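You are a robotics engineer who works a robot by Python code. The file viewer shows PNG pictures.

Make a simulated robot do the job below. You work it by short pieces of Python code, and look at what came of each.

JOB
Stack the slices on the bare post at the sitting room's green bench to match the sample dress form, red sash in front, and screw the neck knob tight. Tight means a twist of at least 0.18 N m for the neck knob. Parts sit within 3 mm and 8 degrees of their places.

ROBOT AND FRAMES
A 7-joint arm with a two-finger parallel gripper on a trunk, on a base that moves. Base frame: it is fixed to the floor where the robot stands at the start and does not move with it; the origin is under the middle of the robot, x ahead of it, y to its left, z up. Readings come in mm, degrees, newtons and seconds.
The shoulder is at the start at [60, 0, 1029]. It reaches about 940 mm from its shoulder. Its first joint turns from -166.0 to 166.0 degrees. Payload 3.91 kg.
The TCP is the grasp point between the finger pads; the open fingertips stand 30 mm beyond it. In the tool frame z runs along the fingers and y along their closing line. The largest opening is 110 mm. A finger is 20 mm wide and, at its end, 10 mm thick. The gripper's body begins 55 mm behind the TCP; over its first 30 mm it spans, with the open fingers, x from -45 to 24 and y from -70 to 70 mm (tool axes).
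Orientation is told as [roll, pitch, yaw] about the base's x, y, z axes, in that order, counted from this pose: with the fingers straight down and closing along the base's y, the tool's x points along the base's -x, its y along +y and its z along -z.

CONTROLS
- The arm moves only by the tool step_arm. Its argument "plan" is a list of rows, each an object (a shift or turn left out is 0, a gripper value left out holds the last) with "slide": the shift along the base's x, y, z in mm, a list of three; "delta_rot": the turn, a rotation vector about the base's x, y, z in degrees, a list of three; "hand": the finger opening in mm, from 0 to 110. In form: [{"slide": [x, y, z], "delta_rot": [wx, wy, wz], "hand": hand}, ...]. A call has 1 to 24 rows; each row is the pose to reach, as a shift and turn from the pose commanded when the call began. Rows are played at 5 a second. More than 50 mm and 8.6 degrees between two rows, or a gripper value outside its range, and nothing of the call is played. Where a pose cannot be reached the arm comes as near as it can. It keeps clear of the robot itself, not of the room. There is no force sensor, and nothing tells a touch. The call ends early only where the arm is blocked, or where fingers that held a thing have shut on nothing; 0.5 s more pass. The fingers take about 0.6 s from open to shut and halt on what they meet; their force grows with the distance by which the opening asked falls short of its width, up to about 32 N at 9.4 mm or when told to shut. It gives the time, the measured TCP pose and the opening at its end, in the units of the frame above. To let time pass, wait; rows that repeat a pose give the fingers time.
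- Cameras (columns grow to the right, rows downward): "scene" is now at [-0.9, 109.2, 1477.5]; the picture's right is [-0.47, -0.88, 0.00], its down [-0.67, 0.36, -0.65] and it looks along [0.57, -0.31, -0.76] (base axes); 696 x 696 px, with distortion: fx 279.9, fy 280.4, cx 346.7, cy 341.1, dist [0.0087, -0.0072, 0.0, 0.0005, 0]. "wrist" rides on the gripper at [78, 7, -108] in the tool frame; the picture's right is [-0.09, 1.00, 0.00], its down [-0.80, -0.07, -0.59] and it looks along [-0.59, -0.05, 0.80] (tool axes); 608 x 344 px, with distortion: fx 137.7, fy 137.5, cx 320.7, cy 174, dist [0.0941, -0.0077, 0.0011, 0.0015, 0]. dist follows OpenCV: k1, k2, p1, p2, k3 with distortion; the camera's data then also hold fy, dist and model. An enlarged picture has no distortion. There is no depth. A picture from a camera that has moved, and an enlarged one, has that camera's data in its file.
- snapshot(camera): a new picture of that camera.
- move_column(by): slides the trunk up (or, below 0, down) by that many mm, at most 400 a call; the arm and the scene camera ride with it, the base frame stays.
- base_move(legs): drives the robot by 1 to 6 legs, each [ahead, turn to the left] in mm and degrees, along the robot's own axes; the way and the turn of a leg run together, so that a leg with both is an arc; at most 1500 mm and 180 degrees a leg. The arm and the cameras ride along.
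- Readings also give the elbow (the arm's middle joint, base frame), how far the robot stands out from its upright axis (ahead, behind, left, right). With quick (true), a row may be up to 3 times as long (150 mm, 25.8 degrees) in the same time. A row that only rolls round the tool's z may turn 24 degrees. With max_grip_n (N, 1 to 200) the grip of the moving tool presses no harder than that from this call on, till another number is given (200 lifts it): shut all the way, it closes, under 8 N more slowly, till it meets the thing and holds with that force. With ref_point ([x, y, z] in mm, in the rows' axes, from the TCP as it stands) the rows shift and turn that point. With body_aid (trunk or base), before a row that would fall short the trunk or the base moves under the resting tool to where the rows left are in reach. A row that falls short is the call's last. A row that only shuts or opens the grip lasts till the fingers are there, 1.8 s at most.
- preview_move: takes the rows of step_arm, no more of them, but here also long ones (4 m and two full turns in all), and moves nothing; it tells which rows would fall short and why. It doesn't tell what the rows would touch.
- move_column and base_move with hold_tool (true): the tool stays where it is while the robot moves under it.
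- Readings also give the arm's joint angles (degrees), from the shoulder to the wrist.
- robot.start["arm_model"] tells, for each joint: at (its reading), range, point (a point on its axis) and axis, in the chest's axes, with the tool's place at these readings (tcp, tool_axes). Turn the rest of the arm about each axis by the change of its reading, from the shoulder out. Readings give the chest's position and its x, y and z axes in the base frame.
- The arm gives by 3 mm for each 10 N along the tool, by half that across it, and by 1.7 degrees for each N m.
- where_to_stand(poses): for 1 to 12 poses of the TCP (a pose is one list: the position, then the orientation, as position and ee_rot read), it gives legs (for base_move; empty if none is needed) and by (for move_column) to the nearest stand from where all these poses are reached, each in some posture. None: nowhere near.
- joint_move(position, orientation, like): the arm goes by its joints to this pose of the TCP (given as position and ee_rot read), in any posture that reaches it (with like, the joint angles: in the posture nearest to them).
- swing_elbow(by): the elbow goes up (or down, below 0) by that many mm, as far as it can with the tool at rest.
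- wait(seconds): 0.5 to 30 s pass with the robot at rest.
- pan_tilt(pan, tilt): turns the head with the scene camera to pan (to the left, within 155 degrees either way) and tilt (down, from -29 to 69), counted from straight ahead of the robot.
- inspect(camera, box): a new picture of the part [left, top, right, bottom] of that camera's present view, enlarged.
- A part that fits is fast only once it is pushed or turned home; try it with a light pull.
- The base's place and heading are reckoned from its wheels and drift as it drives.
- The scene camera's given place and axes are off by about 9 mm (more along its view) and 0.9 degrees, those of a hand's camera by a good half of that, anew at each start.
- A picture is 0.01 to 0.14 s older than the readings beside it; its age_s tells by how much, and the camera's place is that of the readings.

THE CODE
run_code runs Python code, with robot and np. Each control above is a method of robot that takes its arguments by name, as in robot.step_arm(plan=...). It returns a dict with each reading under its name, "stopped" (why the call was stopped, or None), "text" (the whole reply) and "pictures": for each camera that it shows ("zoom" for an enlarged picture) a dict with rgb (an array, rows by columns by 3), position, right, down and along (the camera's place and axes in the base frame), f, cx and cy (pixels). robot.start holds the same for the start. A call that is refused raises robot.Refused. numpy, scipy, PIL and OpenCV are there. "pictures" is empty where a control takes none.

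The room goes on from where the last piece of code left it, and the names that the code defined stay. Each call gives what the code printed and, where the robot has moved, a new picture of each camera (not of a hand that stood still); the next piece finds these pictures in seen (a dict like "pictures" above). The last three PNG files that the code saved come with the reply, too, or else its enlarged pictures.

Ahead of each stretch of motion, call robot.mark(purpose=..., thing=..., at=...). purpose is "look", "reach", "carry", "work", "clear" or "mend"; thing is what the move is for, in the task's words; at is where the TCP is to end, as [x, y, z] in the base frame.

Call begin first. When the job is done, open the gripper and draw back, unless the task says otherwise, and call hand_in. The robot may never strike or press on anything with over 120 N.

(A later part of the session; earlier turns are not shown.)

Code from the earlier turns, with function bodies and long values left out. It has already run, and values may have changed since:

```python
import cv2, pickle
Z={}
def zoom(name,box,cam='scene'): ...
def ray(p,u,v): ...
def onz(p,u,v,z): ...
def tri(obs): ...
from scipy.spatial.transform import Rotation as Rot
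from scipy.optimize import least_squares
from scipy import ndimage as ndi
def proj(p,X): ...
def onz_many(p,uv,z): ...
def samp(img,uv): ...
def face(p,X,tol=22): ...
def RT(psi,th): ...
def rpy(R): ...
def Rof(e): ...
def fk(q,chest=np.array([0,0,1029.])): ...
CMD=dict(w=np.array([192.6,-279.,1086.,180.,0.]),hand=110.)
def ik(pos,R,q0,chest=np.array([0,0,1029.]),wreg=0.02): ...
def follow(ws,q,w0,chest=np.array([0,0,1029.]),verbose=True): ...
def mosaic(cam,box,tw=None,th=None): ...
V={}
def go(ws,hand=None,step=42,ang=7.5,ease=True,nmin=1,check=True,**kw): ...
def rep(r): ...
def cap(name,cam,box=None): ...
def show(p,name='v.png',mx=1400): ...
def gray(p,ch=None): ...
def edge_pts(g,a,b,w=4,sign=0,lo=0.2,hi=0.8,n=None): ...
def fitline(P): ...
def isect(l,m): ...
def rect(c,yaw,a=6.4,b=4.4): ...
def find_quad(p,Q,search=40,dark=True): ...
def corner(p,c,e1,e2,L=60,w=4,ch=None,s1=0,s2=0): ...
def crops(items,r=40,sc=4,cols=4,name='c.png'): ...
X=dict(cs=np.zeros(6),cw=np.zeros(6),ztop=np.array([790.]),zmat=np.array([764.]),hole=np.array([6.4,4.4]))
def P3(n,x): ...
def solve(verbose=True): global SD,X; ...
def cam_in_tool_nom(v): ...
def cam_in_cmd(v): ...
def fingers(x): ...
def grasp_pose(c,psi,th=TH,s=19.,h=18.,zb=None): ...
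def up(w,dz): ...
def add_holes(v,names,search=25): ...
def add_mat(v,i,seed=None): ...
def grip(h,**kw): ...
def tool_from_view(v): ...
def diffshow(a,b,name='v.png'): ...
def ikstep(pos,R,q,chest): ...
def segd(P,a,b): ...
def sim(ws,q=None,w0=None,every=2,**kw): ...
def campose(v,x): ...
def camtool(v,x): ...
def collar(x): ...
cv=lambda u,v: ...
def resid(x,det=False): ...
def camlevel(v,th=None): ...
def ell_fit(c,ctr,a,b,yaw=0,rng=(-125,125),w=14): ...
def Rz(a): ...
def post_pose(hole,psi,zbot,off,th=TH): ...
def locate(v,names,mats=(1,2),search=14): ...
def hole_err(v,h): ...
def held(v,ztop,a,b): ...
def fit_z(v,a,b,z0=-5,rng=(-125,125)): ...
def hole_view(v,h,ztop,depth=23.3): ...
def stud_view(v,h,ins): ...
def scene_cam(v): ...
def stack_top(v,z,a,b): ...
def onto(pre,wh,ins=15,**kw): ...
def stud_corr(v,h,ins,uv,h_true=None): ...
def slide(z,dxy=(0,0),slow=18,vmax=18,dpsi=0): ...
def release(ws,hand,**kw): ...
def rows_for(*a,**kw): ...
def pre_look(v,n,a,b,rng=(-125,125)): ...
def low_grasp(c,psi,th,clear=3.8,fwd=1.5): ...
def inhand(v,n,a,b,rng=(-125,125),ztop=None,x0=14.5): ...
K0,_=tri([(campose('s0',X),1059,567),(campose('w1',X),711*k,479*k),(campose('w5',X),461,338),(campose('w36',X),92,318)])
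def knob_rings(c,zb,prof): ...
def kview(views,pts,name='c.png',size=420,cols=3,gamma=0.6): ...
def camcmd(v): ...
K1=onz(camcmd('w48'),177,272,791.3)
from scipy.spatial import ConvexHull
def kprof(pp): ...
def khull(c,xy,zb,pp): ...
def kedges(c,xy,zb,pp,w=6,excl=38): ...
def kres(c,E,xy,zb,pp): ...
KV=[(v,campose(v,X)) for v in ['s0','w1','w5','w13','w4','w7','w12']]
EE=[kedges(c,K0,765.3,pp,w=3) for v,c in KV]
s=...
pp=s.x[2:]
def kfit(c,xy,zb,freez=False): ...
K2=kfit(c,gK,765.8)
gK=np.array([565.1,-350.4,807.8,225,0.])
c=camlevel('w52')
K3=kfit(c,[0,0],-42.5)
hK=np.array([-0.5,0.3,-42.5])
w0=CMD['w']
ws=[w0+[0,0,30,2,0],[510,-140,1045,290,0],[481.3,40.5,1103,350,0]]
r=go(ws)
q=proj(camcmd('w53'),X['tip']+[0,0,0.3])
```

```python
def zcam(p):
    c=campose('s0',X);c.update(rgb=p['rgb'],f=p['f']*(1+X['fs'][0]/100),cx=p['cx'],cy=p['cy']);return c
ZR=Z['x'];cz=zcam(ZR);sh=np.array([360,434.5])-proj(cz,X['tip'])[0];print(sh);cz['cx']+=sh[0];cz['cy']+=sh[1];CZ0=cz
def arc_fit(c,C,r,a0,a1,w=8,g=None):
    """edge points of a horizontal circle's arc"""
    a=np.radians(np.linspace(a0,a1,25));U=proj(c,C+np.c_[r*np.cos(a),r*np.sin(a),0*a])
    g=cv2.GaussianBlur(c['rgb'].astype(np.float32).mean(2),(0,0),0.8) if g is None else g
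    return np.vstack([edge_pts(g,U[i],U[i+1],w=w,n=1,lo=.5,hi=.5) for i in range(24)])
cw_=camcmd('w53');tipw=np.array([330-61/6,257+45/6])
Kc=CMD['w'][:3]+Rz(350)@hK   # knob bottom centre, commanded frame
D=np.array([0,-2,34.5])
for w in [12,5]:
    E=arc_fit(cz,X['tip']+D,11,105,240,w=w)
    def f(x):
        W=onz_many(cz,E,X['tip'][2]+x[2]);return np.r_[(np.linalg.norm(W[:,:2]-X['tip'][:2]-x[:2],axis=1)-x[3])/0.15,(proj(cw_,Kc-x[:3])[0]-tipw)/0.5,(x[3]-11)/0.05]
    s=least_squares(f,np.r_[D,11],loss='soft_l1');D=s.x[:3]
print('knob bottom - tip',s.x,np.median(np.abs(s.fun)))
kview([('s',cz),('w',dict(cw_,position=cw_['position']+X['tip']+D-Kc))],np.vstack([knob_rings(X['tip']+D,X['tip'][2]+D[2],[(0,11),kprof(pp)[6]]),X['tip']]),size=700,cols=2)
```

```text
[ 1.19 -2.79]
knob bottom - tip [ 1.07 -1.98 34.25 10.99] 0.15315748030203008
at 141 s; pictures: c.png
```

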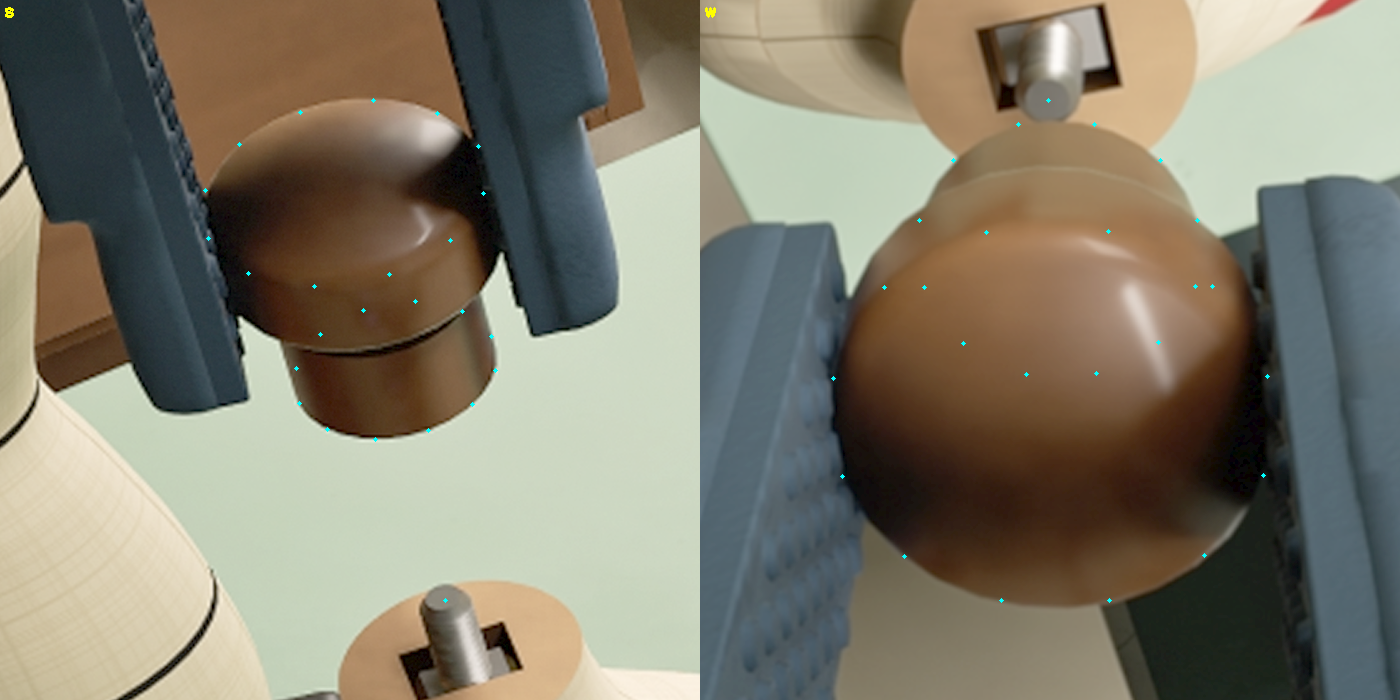

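```python
w0=CMD['w'];wt=w0+[-0.9,1.8,-33.5,0,0]
r=go([up(wt,14),wt],step=12)
def knob_state(v,D0,a0=105,a1=240,view=True,wrist=True):
    p=zoom('k'+v,[245,290,303,348]);c=zcam(p)
    f_=lambda im:cv2.GaussianBlur((im[...,0].astype(np.float32)-im[...,1])/(im[...,0].astype(np.float32)+im[...,1]+20),(0,0),1.2)
    m=cv2.matchTemplate(f_(p['rgb'])[520:696,330:640],f_(ZR['rgb'])[540:676,350:620],cv2.TM_CCOEFF_NORMED);_,sc,_,(x,y)=cv2.minMaxLoc(m)
    c['cx']=CZ0['cx']+x-20;c['cy']=CZ0['cy']+y-20;print('form shift px',x-20,y-20,round(sc,2))
    cap(v,'wrist',[262,95,370,205]);cw_=camcmd(v);psi=CMD['w'][3]
    D=np.array(D0,float);Kc=CMD['w'][:3]+Rz(psi)@hK
    t=np.radians(np.linspace(psi-86.43-50,psi-86.43+50,25));NE=np.c_[13.9*np.cos(t),13.05*np.sin(t),0*t-10.3]@Rz(86.43).T
    im=cv2.GaussianBlur(cw_['rgb'].astype(np.float32),(0,0),0.7);gw=(im[...,0]-im[...,1])/(im[...,0]+im[...,1]+10)
    for w in [9,4]:
        E=arc_fit(c,X['tip']+D,11,a0,a1,w=w)
        U=proj(cw_,Kc-D+NE);m0=proj(cw_,Kc-D-[0,0,10.3])[0]
        EN=np.vstack([edge_pts(gw,U[i],U[i+1],w=w,n=1,lo=.5,hi=.5,sign=-np.sign(np.array([(U[i+1]-U[i])[1],-(U[i+1]-U[i])[0]])@(U[i]-m0))) for i in range(24)])
        def f(x):
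            W=onz_many(c,E,X['tip'][2]+x[2]);N=(onz_many(cw_,EN,Kc[2]-x[2]-10.3)-(Kc-x))@Rz(86.43)
            return np.r_[(np.linalg.norm(W[:,:2]-X['tip'][:2]-x[:2],axis=1)-11)/0.15,(np.hypot(N[:,0]/13.9,N[:,1]/13.05)-1)*13.5/0.15,(x-D0)/3]
        s=least_squares(f,D,loss='soft_l1');D=s.x
    print('knob bottom - tip',D,'res',round(float(np.median(np.abs(s.fun))),2))
    if view: kview([('s',c),('w',dict(cw_,position=cw_['position']+X['tip']+D-Kc))],np.vstack([knob_rings(X['tip']+D,X['tip'][2]+D[2],[(0,11),kprof(pp)[6]]),X['tip']+NE[::4]]),size=700,cols=2)
    return D
D=knob_state('w54',[0,0,0.7])
```

```text
t 142.4 stopped None cmd [ 480.4   42.3 1069.5  350.     0. ] dpos [0.3 0.1 1.1] drot [ 0.04  0.2  -0.2 ] gap 28.5 
  q [37.0, 12.0, 48.7, 108.3, -9.9, 64.1, -154.4] chest [-0.6, 1.0, 1028.0] elbow [160.2, -41.3, 1392.8]
form shift px -1 1 1.0
knob bottom - tip [0.74 0.33 1.41] res 0.48
at 142 s; pictures: scene, wrist, c.png
```

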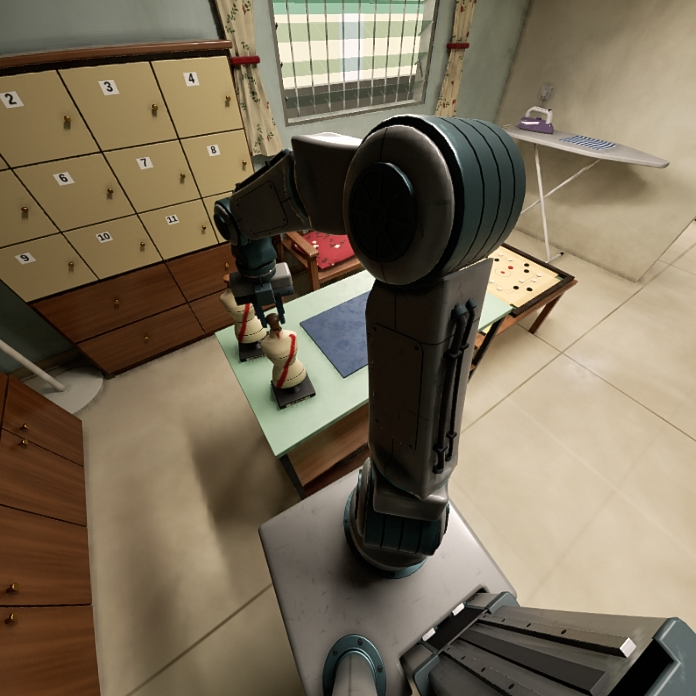

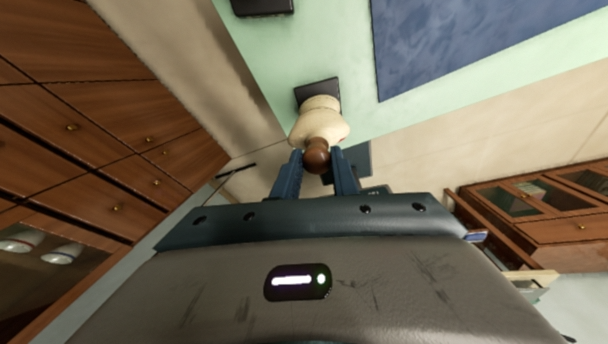

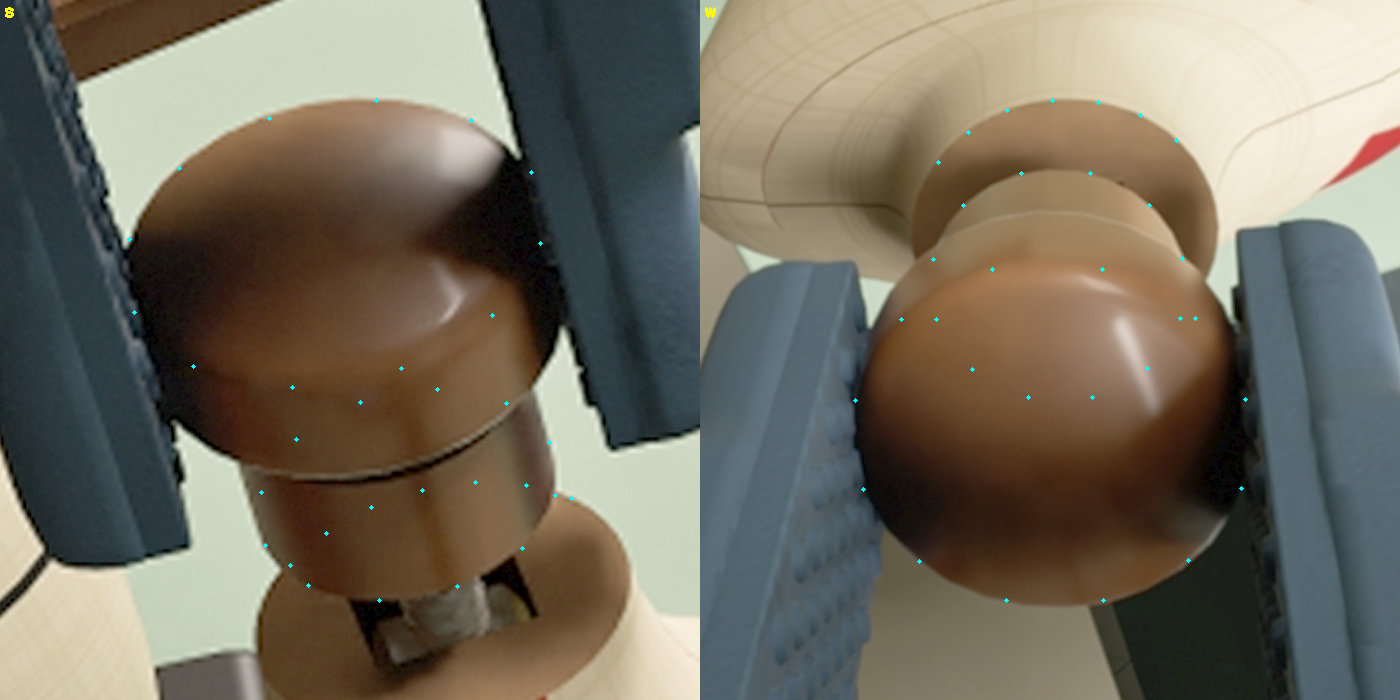

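```python
w0=CMD['w']
r=go([w0+[-0.6,-0.3,-1,0,0],w0+[-0.6,-0.3,-4.5,0,0]],step=2.5)
D=knob_state('w55',[0,0,-3])
```

```text
t 143.2 stopped None cmd [ 479.8   42.  1065.   350.     0. ] dpos [-0.3 -0.9  1.8] drot [-0.06  0.21 -0.2 ] gap 28.5 
  q [37.0, 12.2, 48.6, 108.8, -10.1, 63.5, -154.3] chest [-0.6, 1.1, 1028.0] elbow [161.0, -40.7, 1390.9]
form shift px -1 1 1.0
knob bottom - tip [ 0.3  -0.34 -2.72] res 0.44
at 143 s; pictures: scene, wrist, c.png
```

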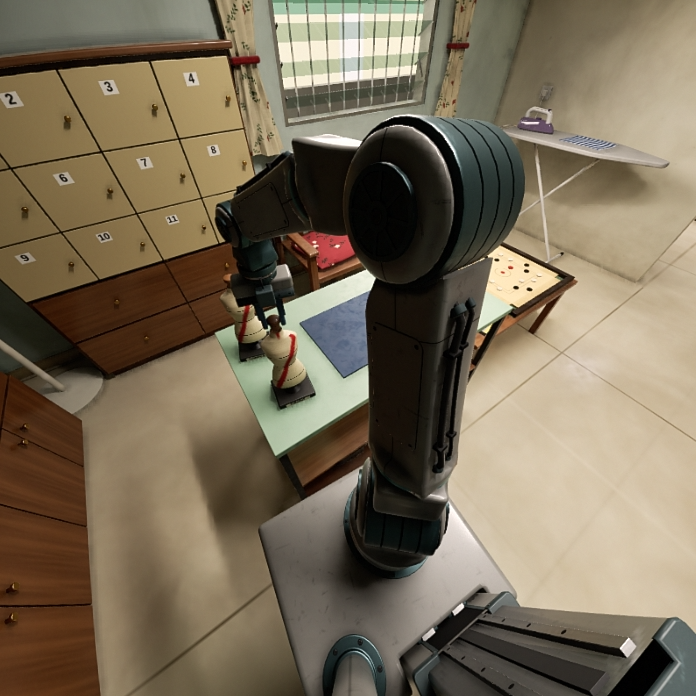

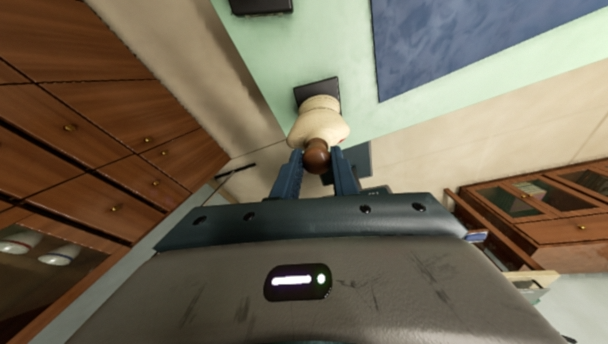

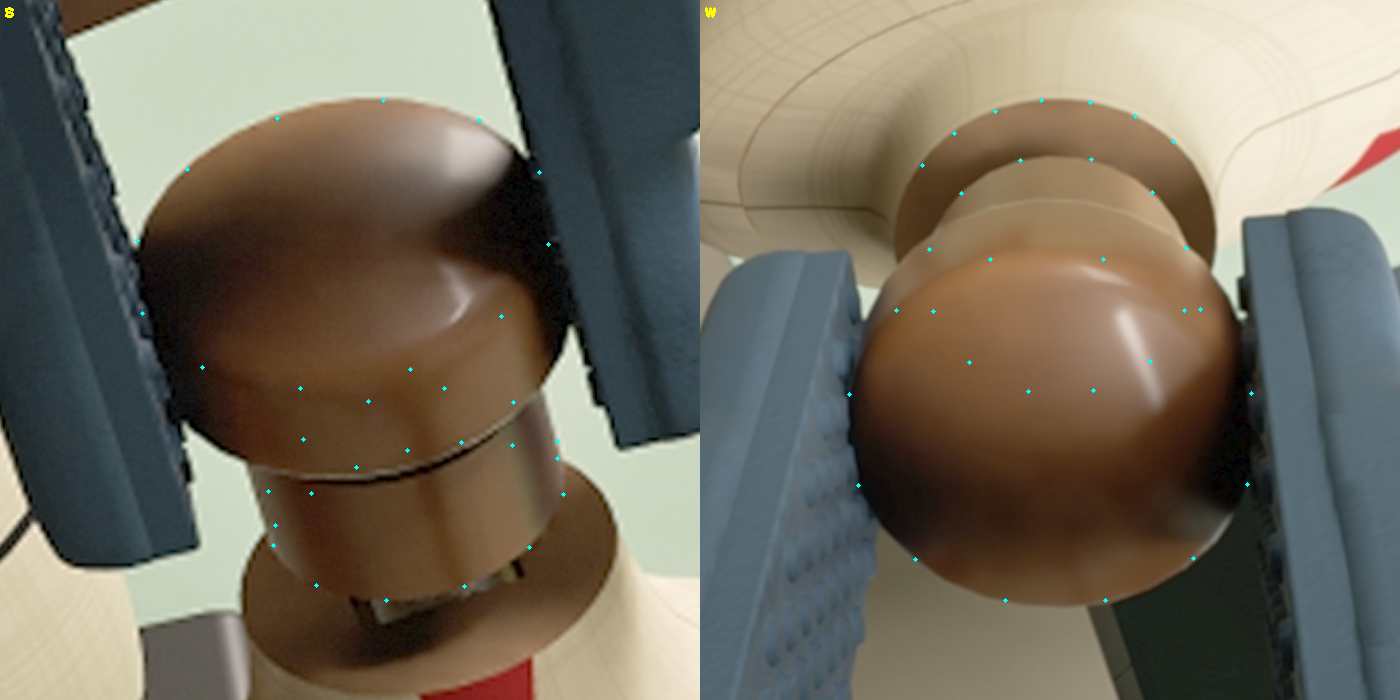

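```python
w0=CMD['w']
r=go([w0+[-0.1,0.15,-3,0,0]],step=2.0)
D=knob_state('w56',[0,0,-5])
```

```text
t 144.0 stopped None cmd [ 479.7    42.15 1062.    350.      0.  ] dpos [-0.3   0.15  1.1 ] drot [-0.08  0.12 -0.2 ] gap 28.5 
  q [36.8, 12.4, 48.5, 109.0, -10.4, 63.1, -154.0] chest [-0.8, 1.0, 1028.1] elbow [162.5, -40.9, 1393.0]
form shift px 0 1 1.0
knob bottom - tip [ 0.35  0.09 -5.28] res 0.51
at 144 s; pictures: scene, wrist, c.png
```

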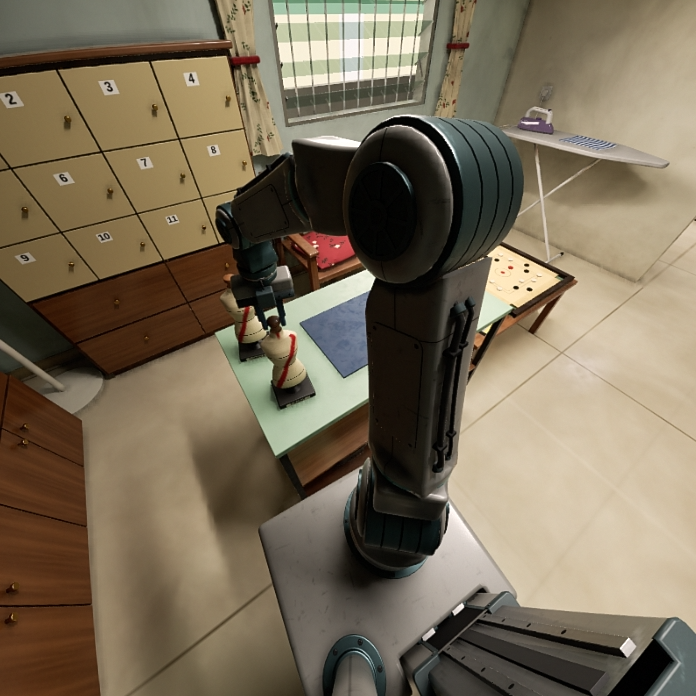

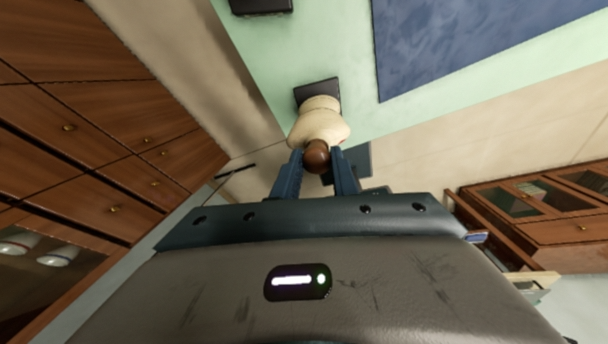

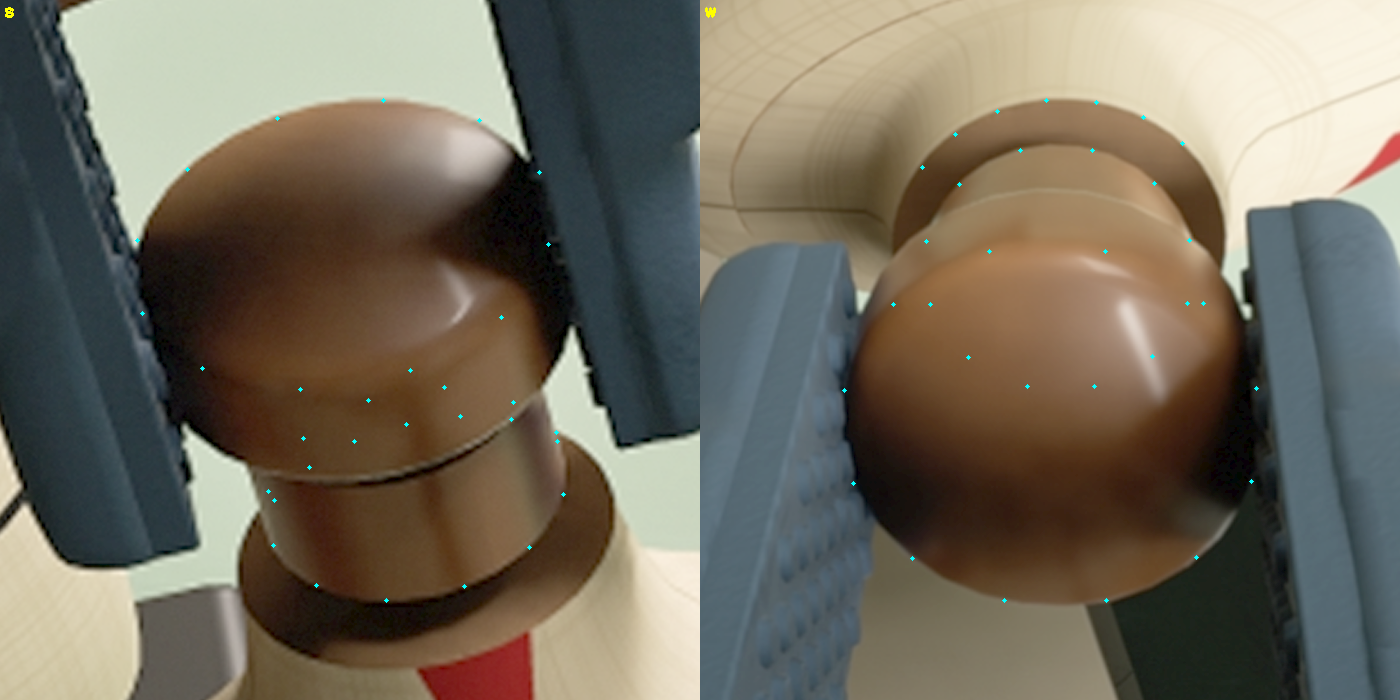

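```python
def turn(da,dz=0,per=15,dxy=(0,0),dz0=0,**kw):
    n=int(np.ceil(abs(da)/per));assert n<=24
    rows=[dict(slide=[dxy[0]*i/n,dxy[1]*i/n,dz0+dz*i/n],delta_rot=[0,0,da*i/n]) for i in range(1,n+1)]
    t=robot.preview_move(plan=rows)['text'];assert t.startswith('every row'),t
    r=robot.step_arm(plan=rows,**kw);CMD['w']=CMD['w']+[dxy[0],dxy[1],dz+dz0,da,0];return rep(r)
robot.mark(purpose='work',thing='neck knob',at=[479.7,42.1,1057])
try:
    r=turn(-180,dz=-1.3,dz0=-1.0,dxy=(-0.6,0.3))
except robot.Refused as ex:
    print('refused',ex);r=turn(-180,dz=-1.3,dz0=-1.0,per=8.3,dxy=(-0.6,0.3))
D=knob_state('w57',[0,0,-7])
```

```text
t 146.9 stopped None cmd [ 479.1    42.45 1059.7   170.      0.  ] dpos [2.9  0.65 3.2 ] drot [-0.01 -0.61  0.  ] gap 28.5 
  q [14.8, 9.2, 22.7, 109.4, -4.1, 61.7, 19.6] chest [-0.5, 1.1, 1028.0] elbow [156.9, -9.6, 1396.6]
form shift px 0 3 1.0
knob bottom - tip [ 0.05  0.14 -5.59] res 0.6
at 147 s; pictures: scene, wrist, c.png
```

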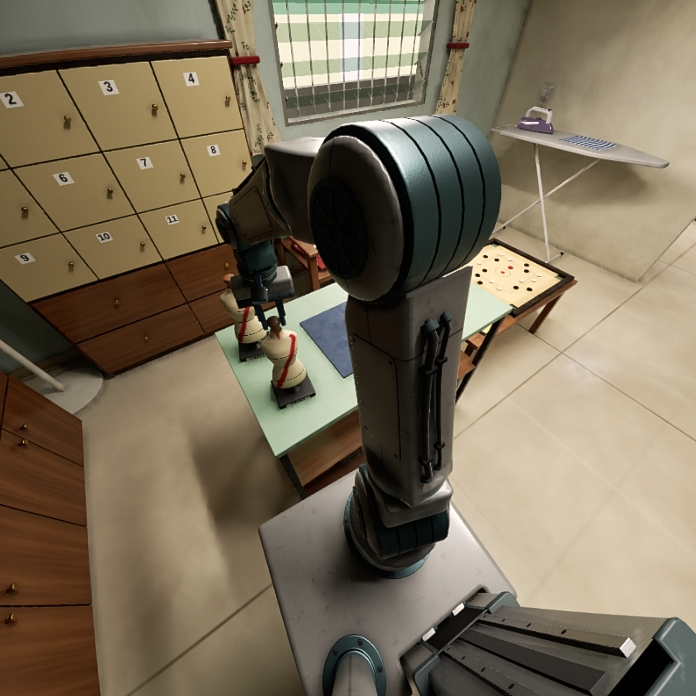

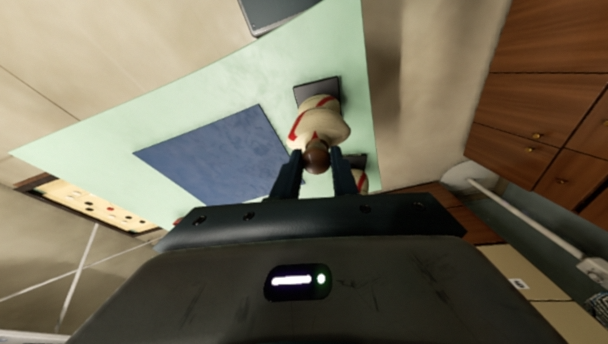

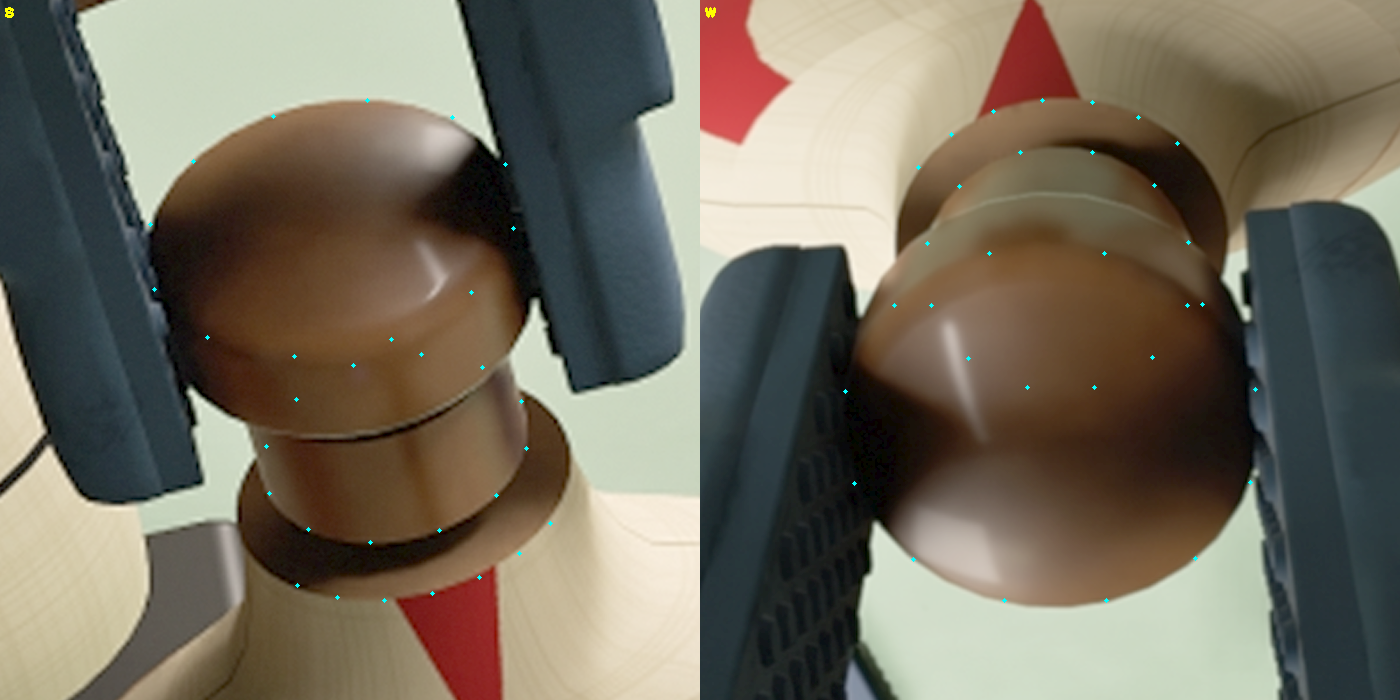

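```python
KC=np.array([480.7,42.4]);KE=np.array([1.3,0.4,0])
def screw(da,z0,z1,per=15,first=None,last=None,**kw):
    n=int(np.ceil(abs(da)/per));w0=CMD['w'];rows=[]
    for i in range(1,n+1):
        a=da*i/n;xy=KC-(Rz(w0[3]+a)@KE)[:2];z=z0+(z1-z0)*i/n
        rows.append(dict(slide=[float(xy[0]-w0[0]),float(xy[1]-w0[1]),float(z-w0[2])],delta_rot=[0,0,float(a)]))
    if first is not None: rows=[dict(hand=float(first))]+rows
    if last is not None: rows.append(dict(rows[-1],hand=float(last)))
    assert len(rows)<=24
    t=robot.preview_move(plan=rows)['text'];assert t.startswith('every row'),t
    r=robot.step_arm(plan=rows,**kw);CMD['w']=np.r_[xy,z,w0[3]+da,0];return rep(r)
print(CMD['rd'].get("joints allow a turn about the tool's z of"))
r=screw(-150,1061.1,1060.6)
print(r.get("joints allow a turn about the tool's z of"))
D=knob_state('w58',[0,0,-6.3],a0=125,a1=240)
```

```text
[150.0, -250.0]
Traceback (most recent call last):
  File "code82", line 13, in <module>
    r=screw(-150,1061.1,1060.6)
  File "code82", line 11, in screw
    r=robot.step_arm(plan=rows,**kw);CMD['w']=np.r_[xy,z,w0[3]+da,0];return rep(r)
Refused: row 1 steps farther than a row can; nothing moved
at 147 s; pictures: scene, wrist
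```

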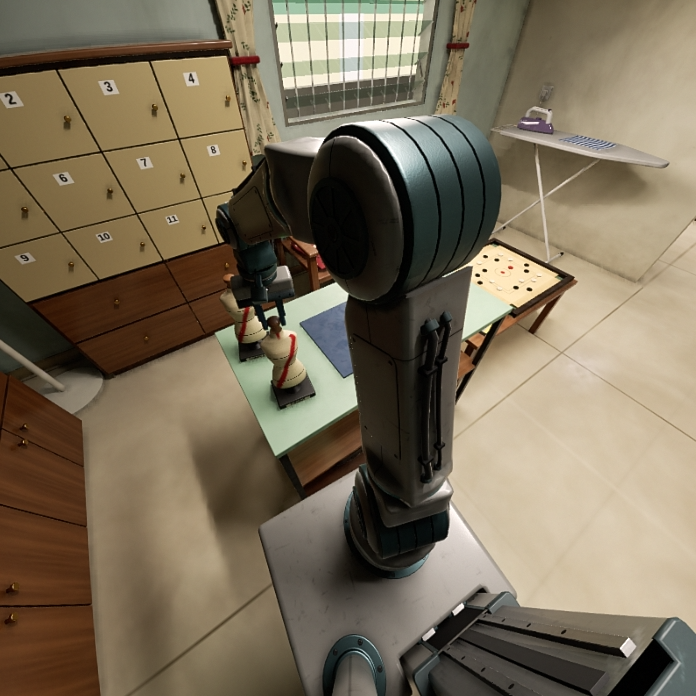

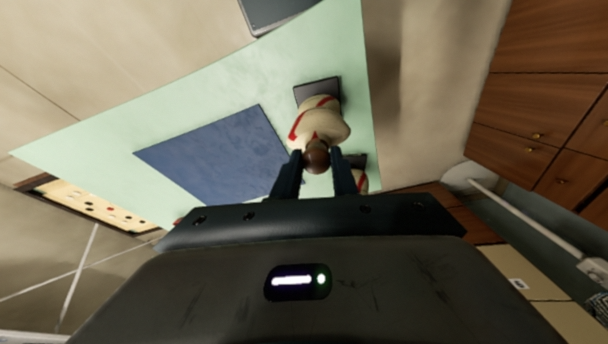

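```python
def screw(da,z0,z1,per=16,first=None,last=None,**kw):
    sg=np.sign(da);A=abs(da);w0=CMD['w'];rows=[]
    if per>8.4: ang=np.r_[np.linspace(8,A-8,int(np.ceil((A-16)/per))+1),A]
    else: ang=np.linspace(0,A,int(np.ceil(A/per))+1)[1:]
    for a in ang*sg:
        xy=KC-(Rz(w0[3]+a)@KE)[:2];z=z0+(z1-z0)*a/da
        rows.append(dict(slide=[float(xy[0]-w0[0]),float(xy[1]-w0[1]),float(z-w0[2])],delta_rot=[0,0,float(a)]))
    if first is not None: rows=[dict(hand=float(first))]+rows
    if last is not None: rows.append(dict(rows[-1],hand=float(last)))
    assert len(rows)<=24,len(rows)
    t=robot.preview_move(plan=rows)['text'];assert t.startswith('every row'),t
    r=robot.step_arm(plan=rows,**kw);CMD['w']=np.r_[xy,z,w0[3]+da,0];print(r.get("joints allow a turn about the tool's z of"));return rep(r)
r=screw(-148,1061.1,1060.6)
D=knob_state('w58',[0,0,-6.3],a0=125,a1=240)
```

```text
[10.0, -360.0]
t 149.4 stopped None cmd [ 479.64   41.54 1060.6    22.      0.  ] dpos [ 0.46 -0.24  0.7 ] drot [ 0.   0.  -0.3] gap 28.5 
  q [2.6, 8.9, 9.2, 109.3, -1.6, 61.9, 165.5] chest [0.1, -0.5, 1029.6] elbow [155.1, 1.1, 1398.9]
form shift px 0 5 1.0
knob bottom - tip [ 0.36 -0.04 -6.48] res 0.51
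at 149 s; pictures: scene, wrist, c.png
```

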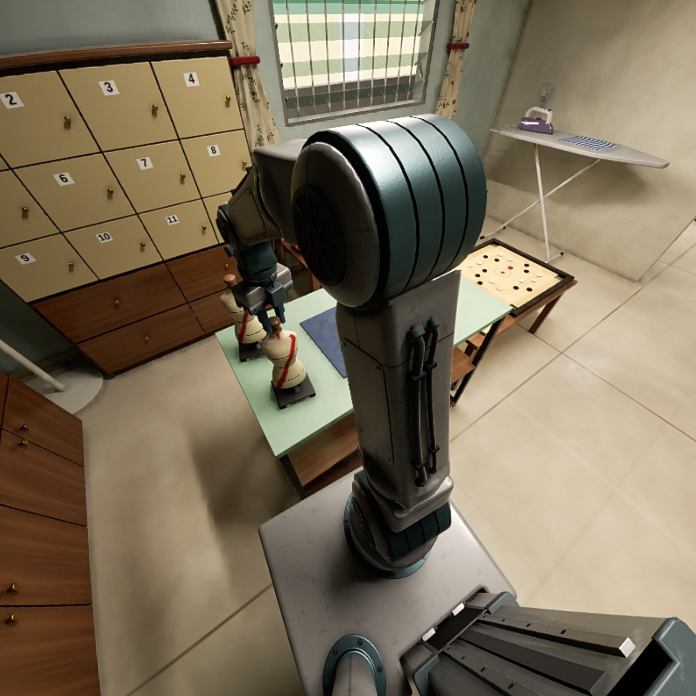

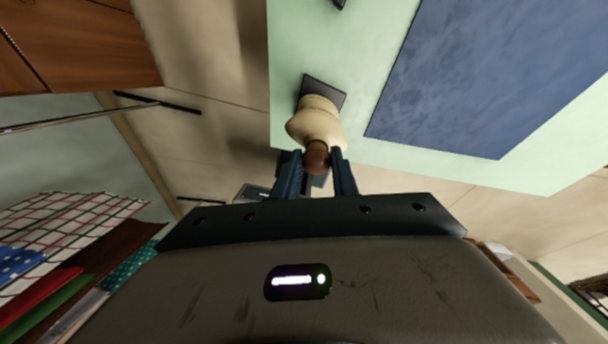

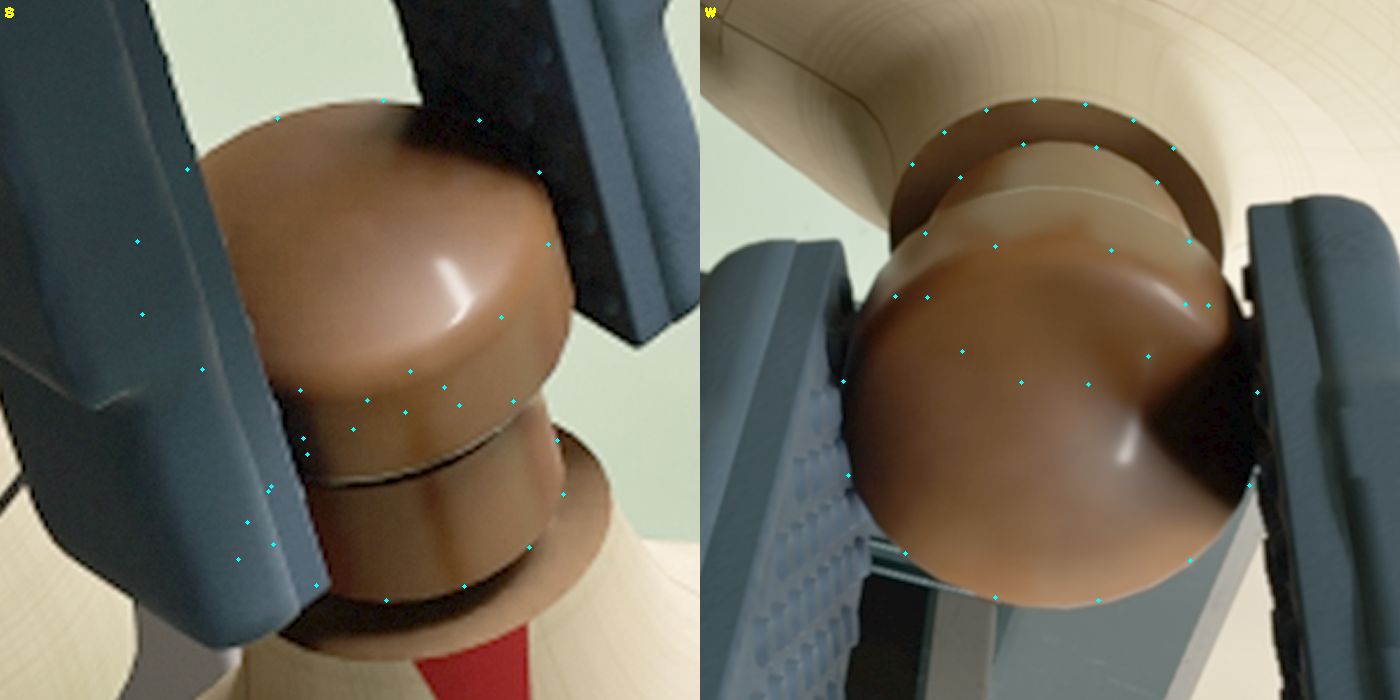

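```python
z=CMD['w'][2]
r=screw(330,z+0.3,z+0.3,per=23,first=41)
r=grip(0,max_grip_n=16)
D=knob_state('w59',[0,0,-6.5],view=False)
r=screw(-330,z,z-1.15,per=18)
D=knob_state('w60',[0,0,-7.7],a0=150,a1=240)
```

```text
[340.0, -70.0]
t 153.5 stopped None cmd [ 479.36   42.18 1060.9   352.      0.  ] dpos [ 0.14 -0.38  0.7 ] drot [-0.23 -0.17  0.3 ] gap 40.4 
  q [37.5, 12.6, 49.5, 109.5, -10.9, 62.6, -156.0] chest [0.4, -0.0, 1028.8] elbow [162.8, -44.3, 1395.8]
t 154.2 stopped None cmd [ 479.36   42.18 1060.9   352.      0.  ] dpos [ 0.34 -0.58  0.5 ] drot [-0.21 -0.07 -0.  ] gap 28.5 
  q [37.4, 12.6, 49.4, 109.5, -11.0, 62.6, -155.6] chest [0.4, -0.1, 1028.8] elbow [162.9, -42.4, 1392.5]
form shift px 0 2 1.0
knob bottom - tip [ 0.37  0.07 -6.29] res 0.51
[10.0, -360.0]
t 158.8 stopped None cmd [ 479.64   41.54 1059.45   22.      0.  ] dpos [ 0.46 -0.64  0.75] drot [ 0.04 -0.09 -0.1 ] gap 28.7 
  q [2.5, 9.0, 9.1, 109.7, -1.7, 61.4, 165.4] chest [-0.4, -0.1, 1028.8] elbow [156.3, 2.7, 1399.0]
form shift px 1 4 1.0
knob bottom - tip [-0.11 -0.06 -9.05] res 0.99
at 159 s; pictures: scene, wrist, c.png
```

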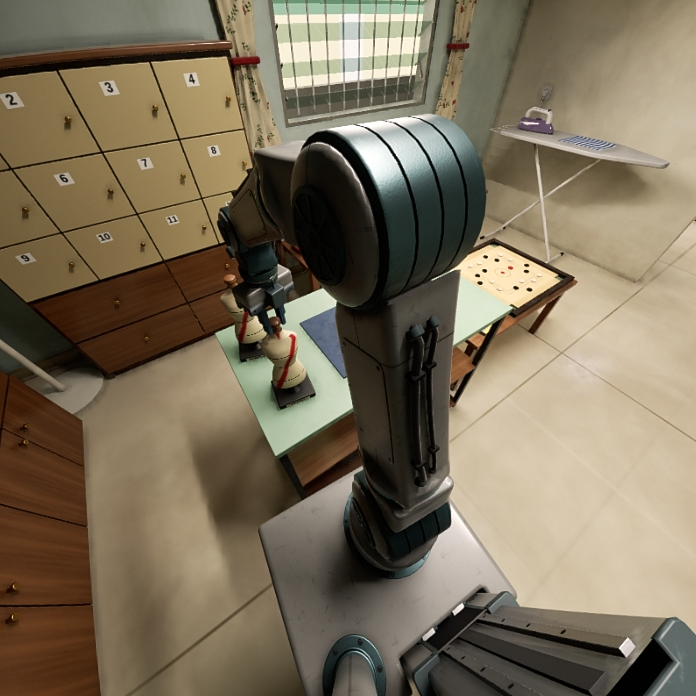

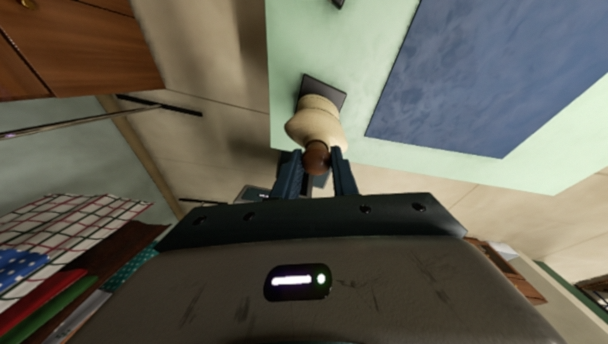

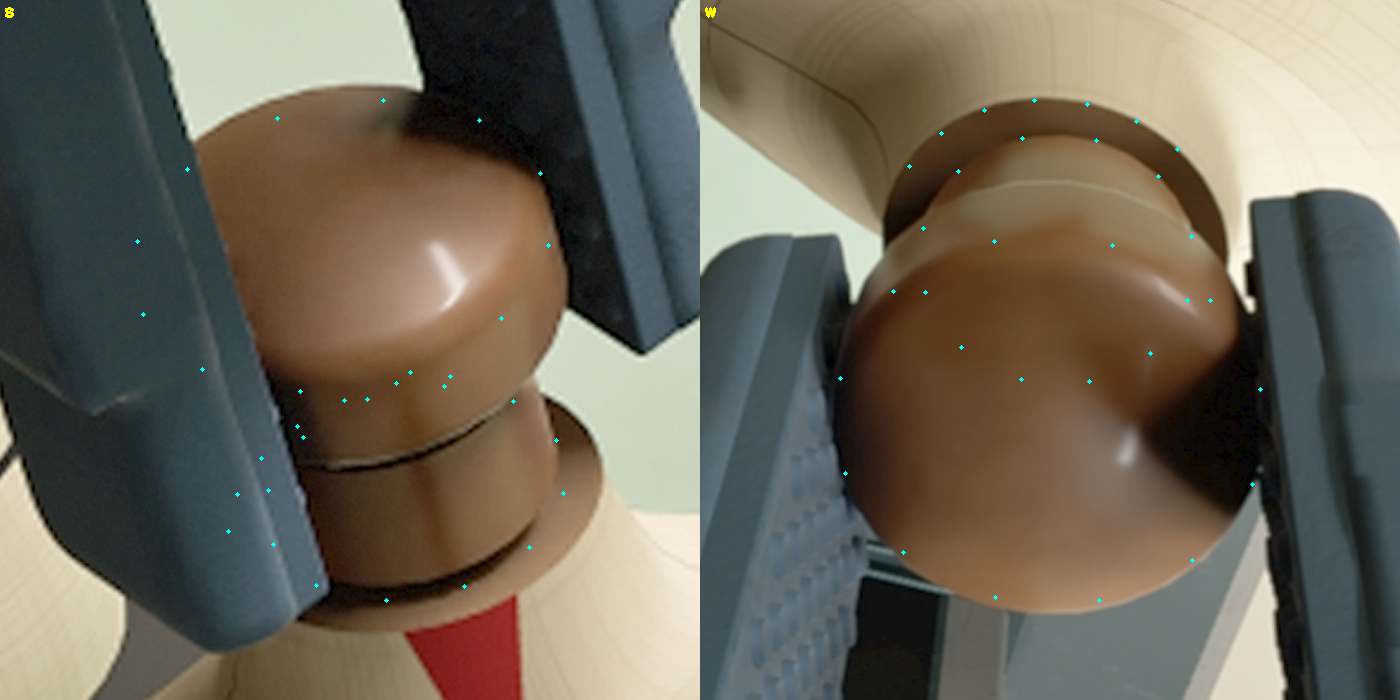

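```python
def ring_h(p):
    c=zcam(p)
    f_=lambda im:cv2.GaussianBlur((im[...,0].astype(np.float32)-im[...,1])/(im[...,0].astype(np.float32)+im[...,1]+20),(0,0),1.2)
    m=cv2.matchTemplate(f_(p['rgb'])[520:696,330:640],f_(ZR['rgb'])[540:676,350:620],cv2.TM_CCOEFF_NORMED);_,sc,_,(x,y)=cv2.minMaxLoc(m)
    sx=x+0.5*(m[y,x-1]-m[y,x+1])/(m[y,x-1]-2*m[y,x]+m[y,x+1]);sy=y+0.5*(m[y-1,x]-m[y+1,x])/(m[y-1,x]-2*m[y,x]+m[y+1,x])
    c['cx']=CZ0['cx']+sx-20;c['cy']=CZ0['cy']+sy-20
    g=cv2.GaussianBlur(p['rgb'].astype(np.float32).mean(2),(0,0),0.7);a=np.radians(np.linspace(172,200,12));hs=np.arange(4,21,0.05)
    v=np.array([samp(g,proj(c,X['tip']+np.c_[14.3*np.cos(a),14.3*np.sin(a),0*a+h])).mean() for h in hs])
    d=np.gradient(ndi.gaussian_filter1d(v,3));i=d.argmax();return round(float(hs[i]),2)
print({v:ring_h(Z['kw%d'%v]) for v in range(54,61)})
```

```text
{54: 18.25, 55: 13.55, 56: 10.9, 57: 10.25, 58: 9.8, 59: 9.9, 60: 8.55}
at 159 s; pictures: none, as the robot has not moved
```

```python
z=CMD['w'][2]
r=screw(330,z+0.1,z+0.1,per=23,first=41)
r=grip(0,max_grip_n=16)
r=screw(-330,z,z-1.25,per=18)
p=zoom('kw61',[245,290,303,348]);print(ring_h(p));cap('w61','wrist',[262,95,370,205]);show(p)
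```

```text
[340.0, -70.0]
t 162.8 stopped None cmd [ 479.36   42.18 1059.55  352.      0.  ] dpos [-0.56 -0.68  0.75] drot [-0.09  0.11  0.  ] gap 41.4 
  q [37.1, 12.7, 49.0, 109.6, -10.9, 62.5, -155.7] chest [-0.4, 0.1, 1029.1] elbow [163.1, -44.2, 1395.4]
t 163.9 stopped None cmd [ 479.36   42.18 1059.55  352.      0.  ] dpos [-0.36 -0.38  0.65] drot [-0.09  0.11  0.1 ] gap 28.6 
  q [37.1, 12.8, 49.0, 109.6, -10.9, 62.5, -155.8] chest [-0.4, 0.0, 1029.1] elbow [163.1, -44.2, 1395.4]
[10.0, -360.0]
t 168.3 stopped None cmd [ 479.64   41.54 1058.2    22.      0.  ] dpos [1.66 0.06 1.1 ] drot [-0.04  0.09  0.  ] gap 28.6 
  q [2.2, 9.1, 8.7, 109.7, -1.6, 61.5, 165.2] chest [-0.4, 0.0, 1029.3] elbow [157.1, 1.7, 1397.4]
19.25
v.png scale 1 (696, 696, 3)
at 168 s; pictures: scene, wrist, v.png
```

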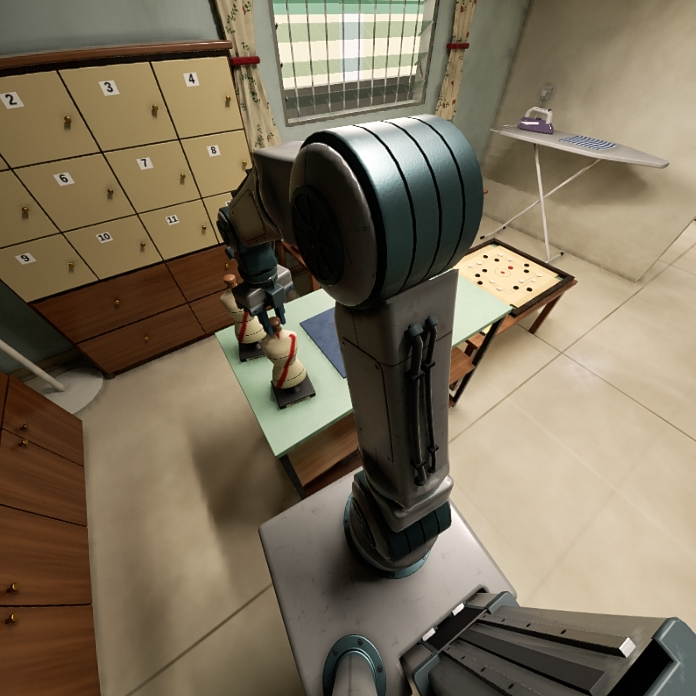

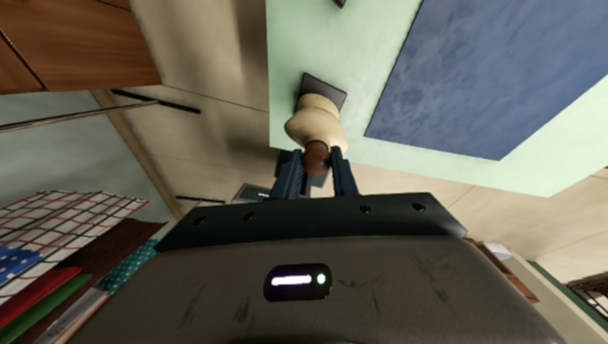

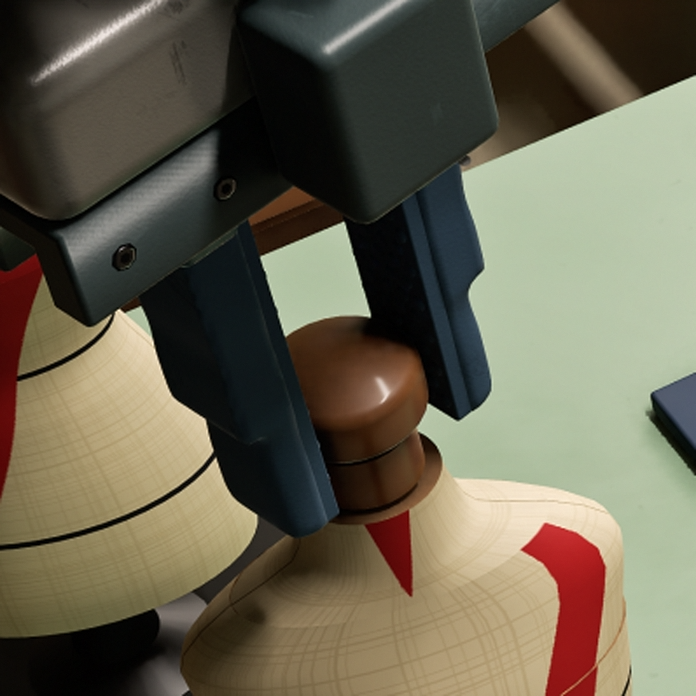

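```python
import inspect as _i
def ring_h(p,lo=4,hi=12):
    c=zcam(p)
    f_=lambda im:cv2.GaussianBlur((im[...,0].astype(np.float32)-im[...,1])/(im[...,0].astype(np.float32)+im[...,1]+20),(0,0),1.2)
    m=cv2.matchTemplate(f_(p['rgb'])[520:696,330:640],f_(ZR['rgb'])[540:676,350:620],cv2.TM_CCOEFF_NORMED);_,sc,_,(x,y)=cv2.minMaxLoc(m)
    sx=x+0.5*(m[y,x-1]-m[y,x+1])/(m[y,x-1]-2*m[y,x]+m[y,x+1]);sy=y+0.5*(m[y-1,x]-m[y+1,x])/(m[y-1,x]-2*m[y,x]+m[y+1,x])
    c['cx']=CZ0['cx']+sx-20;c['cy']=CZ0['cy']+sy-20
    g=cv2.GaussianBlur(p['rgb'].astype(np.float32).mean(2),(0,0),0.7);a=np.radians(np.linspace(172,200,12));hs=np.arange(lo,hi,0.05)
    v=np.array([samp(g,proj(c,X['tip']+np.c_[14.3*np.cos(a),14.3*np.sin(a),0*a+h])).mean() for h in hs])
    d=np.gradient(ndi.gaussian_filter1d(v,3));i=d.argmax();return round(float(hs[i]),2)
print({v:ring_h(Z['kw%d'%v]) for v in range(56,62)})
def hand_yaw(v,view=False):
    if v not in V: cap(v,'wrist',[350,0,608,185])
    c0=camcmd(v);w=V[v]['cmd'];g=gray(V[v],1);M=[P3('m%d'%i,X) for i in range(4)]
    def cam(x):
        R=Rot.from_rotvec(x[3:],degrees=True).as_matrix();return dict(c0,position=w[:3]+R@(c0['position']-w[:3])+x[:3],right=R@c0['right'],down=R@c0['down'],along=R@c0['along'])
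    x=np.zeros(6);H,W=g.shape
    for ww in [16,4]:
        E=[]
        for i in range(4):
            U=proj(cam(x),M[i]+np.linspace(0.02,0.98,60)[:,None]*(M[(i+1)%4]-M[i]));m=proj(cam(x),np.mean(M,0))[0]
            e=[edge_pts(g,a,b,w=ww,n=1,lo=.5,hi=.5,sign=np.sign(np.array([(b-a)[1],-(b-a)[0]])@(a-m)))[0] for a,b in zip(U[:-1],U[1:]) if 40<a[0]<W-70 and 90<a[1]<H-25]
            E.append(np.array(e).reshape(-1,2))
        def f(x):
            U=np.c_[proj(cam(x),M),np.ones(4)];o=[]
            for i in range(4):
                l=np.cross(U[i],U[(i+1)%4]);o.append((E[i]@l[:2]+l[2])/np.hypot(*l[:2]))
            return np.r_[np.concatenate(o),x[:3]/3]
        s=least_squares(f,x,loss='soft_l1',f_scale=0.5);x=s.x
    print(v,'true - cmd',x,[len(e) for e in E],round(float(np.median(np.abs(s.fun))),2));return x[5]
y0=hand_yaw('y61');show(V['y61'],mx=900)
```

```text
{56: 10.9, 57: 10.25, 58: 9.8, 59: 9.9, 60: 8.55, 61: 7.7}
y61 true - cmd [ 0.74 -9.24 -1.33  0.3   0.35  0.99] [59, 43, 0, 46] 0.07
v.png scale 0.6844106463878327 (1008, 1315, 3)
at 168 s; pictures: v.png
```

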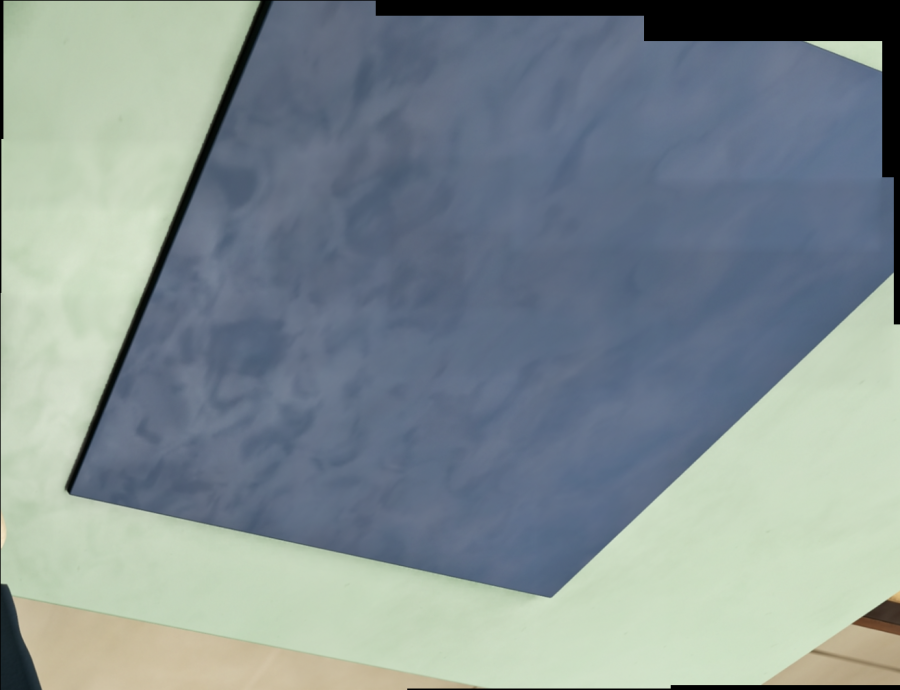

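```python
z=CMD['w'][2]
r=screw(330,z+0.1,z+0.1,per=23,first=41)
r=grip(0,max_grip_n=16)
r=screw(-330,z,z-1.1,per=18)
p=zoom('kw62',[245,290,303,348]);print(ring_h(p));y1=hand_yaw('y62');cap('w62','wrist',[262,95,370,205]);show(p)
```

```text
[340.0, -70.0]
t 172.4 stopped None cmd [ 479.36   42.18 1058.3   352.      0.  ] dpos [ 0.24 -0.08  0.3 ] drot [-0.18  0.13  0.3 ] gap 41.6 
  q [37.0, 12.9, 49.0, 109.7, -11.1, 62.4, -155.8] chest [-0.4, 0.0, 1029.4] elbow [164.8, -46.0, 1394.9]
t 173.7 stopped None cmd [ 479.36   42.18 1058.3   352.      0.  ] dpos [0.44 0.12 0.1 ] drot [-0.27  0.24  0.  ] gap 28.7 
  q [37.0, 12.9, 49.0, 109.7, -11.1, 62.4, -155.5] chest [-0.3, 0.0, 1029.3] elbow [164.8, -46.0, 1394.9]
[10.0, -360.0]
t 178.1 stopped None cmd [ 479.64   41.54 1057.1    22.      0.  ] dpos [-0.34 -0.44  1.8 ] drot [ 0.13 -0.06  0.  ] gap 28.7 
  q [1.5, 9.1, 7.9, 109.9, -1.3, 61.1, 164.9] chest [-0.3, 0.1, 1029.2] elbow [158.1, 3.1, 1397.4]
6.8
y62 true - cmd [ 1.06 -9.27 -0.98  0.5   0.14  1.  ] [59, 42, 0, 46] 0.06
v.png scale 1 (696, 696, 3)
at 178 s; pictures: scene, wrist, v.png
```

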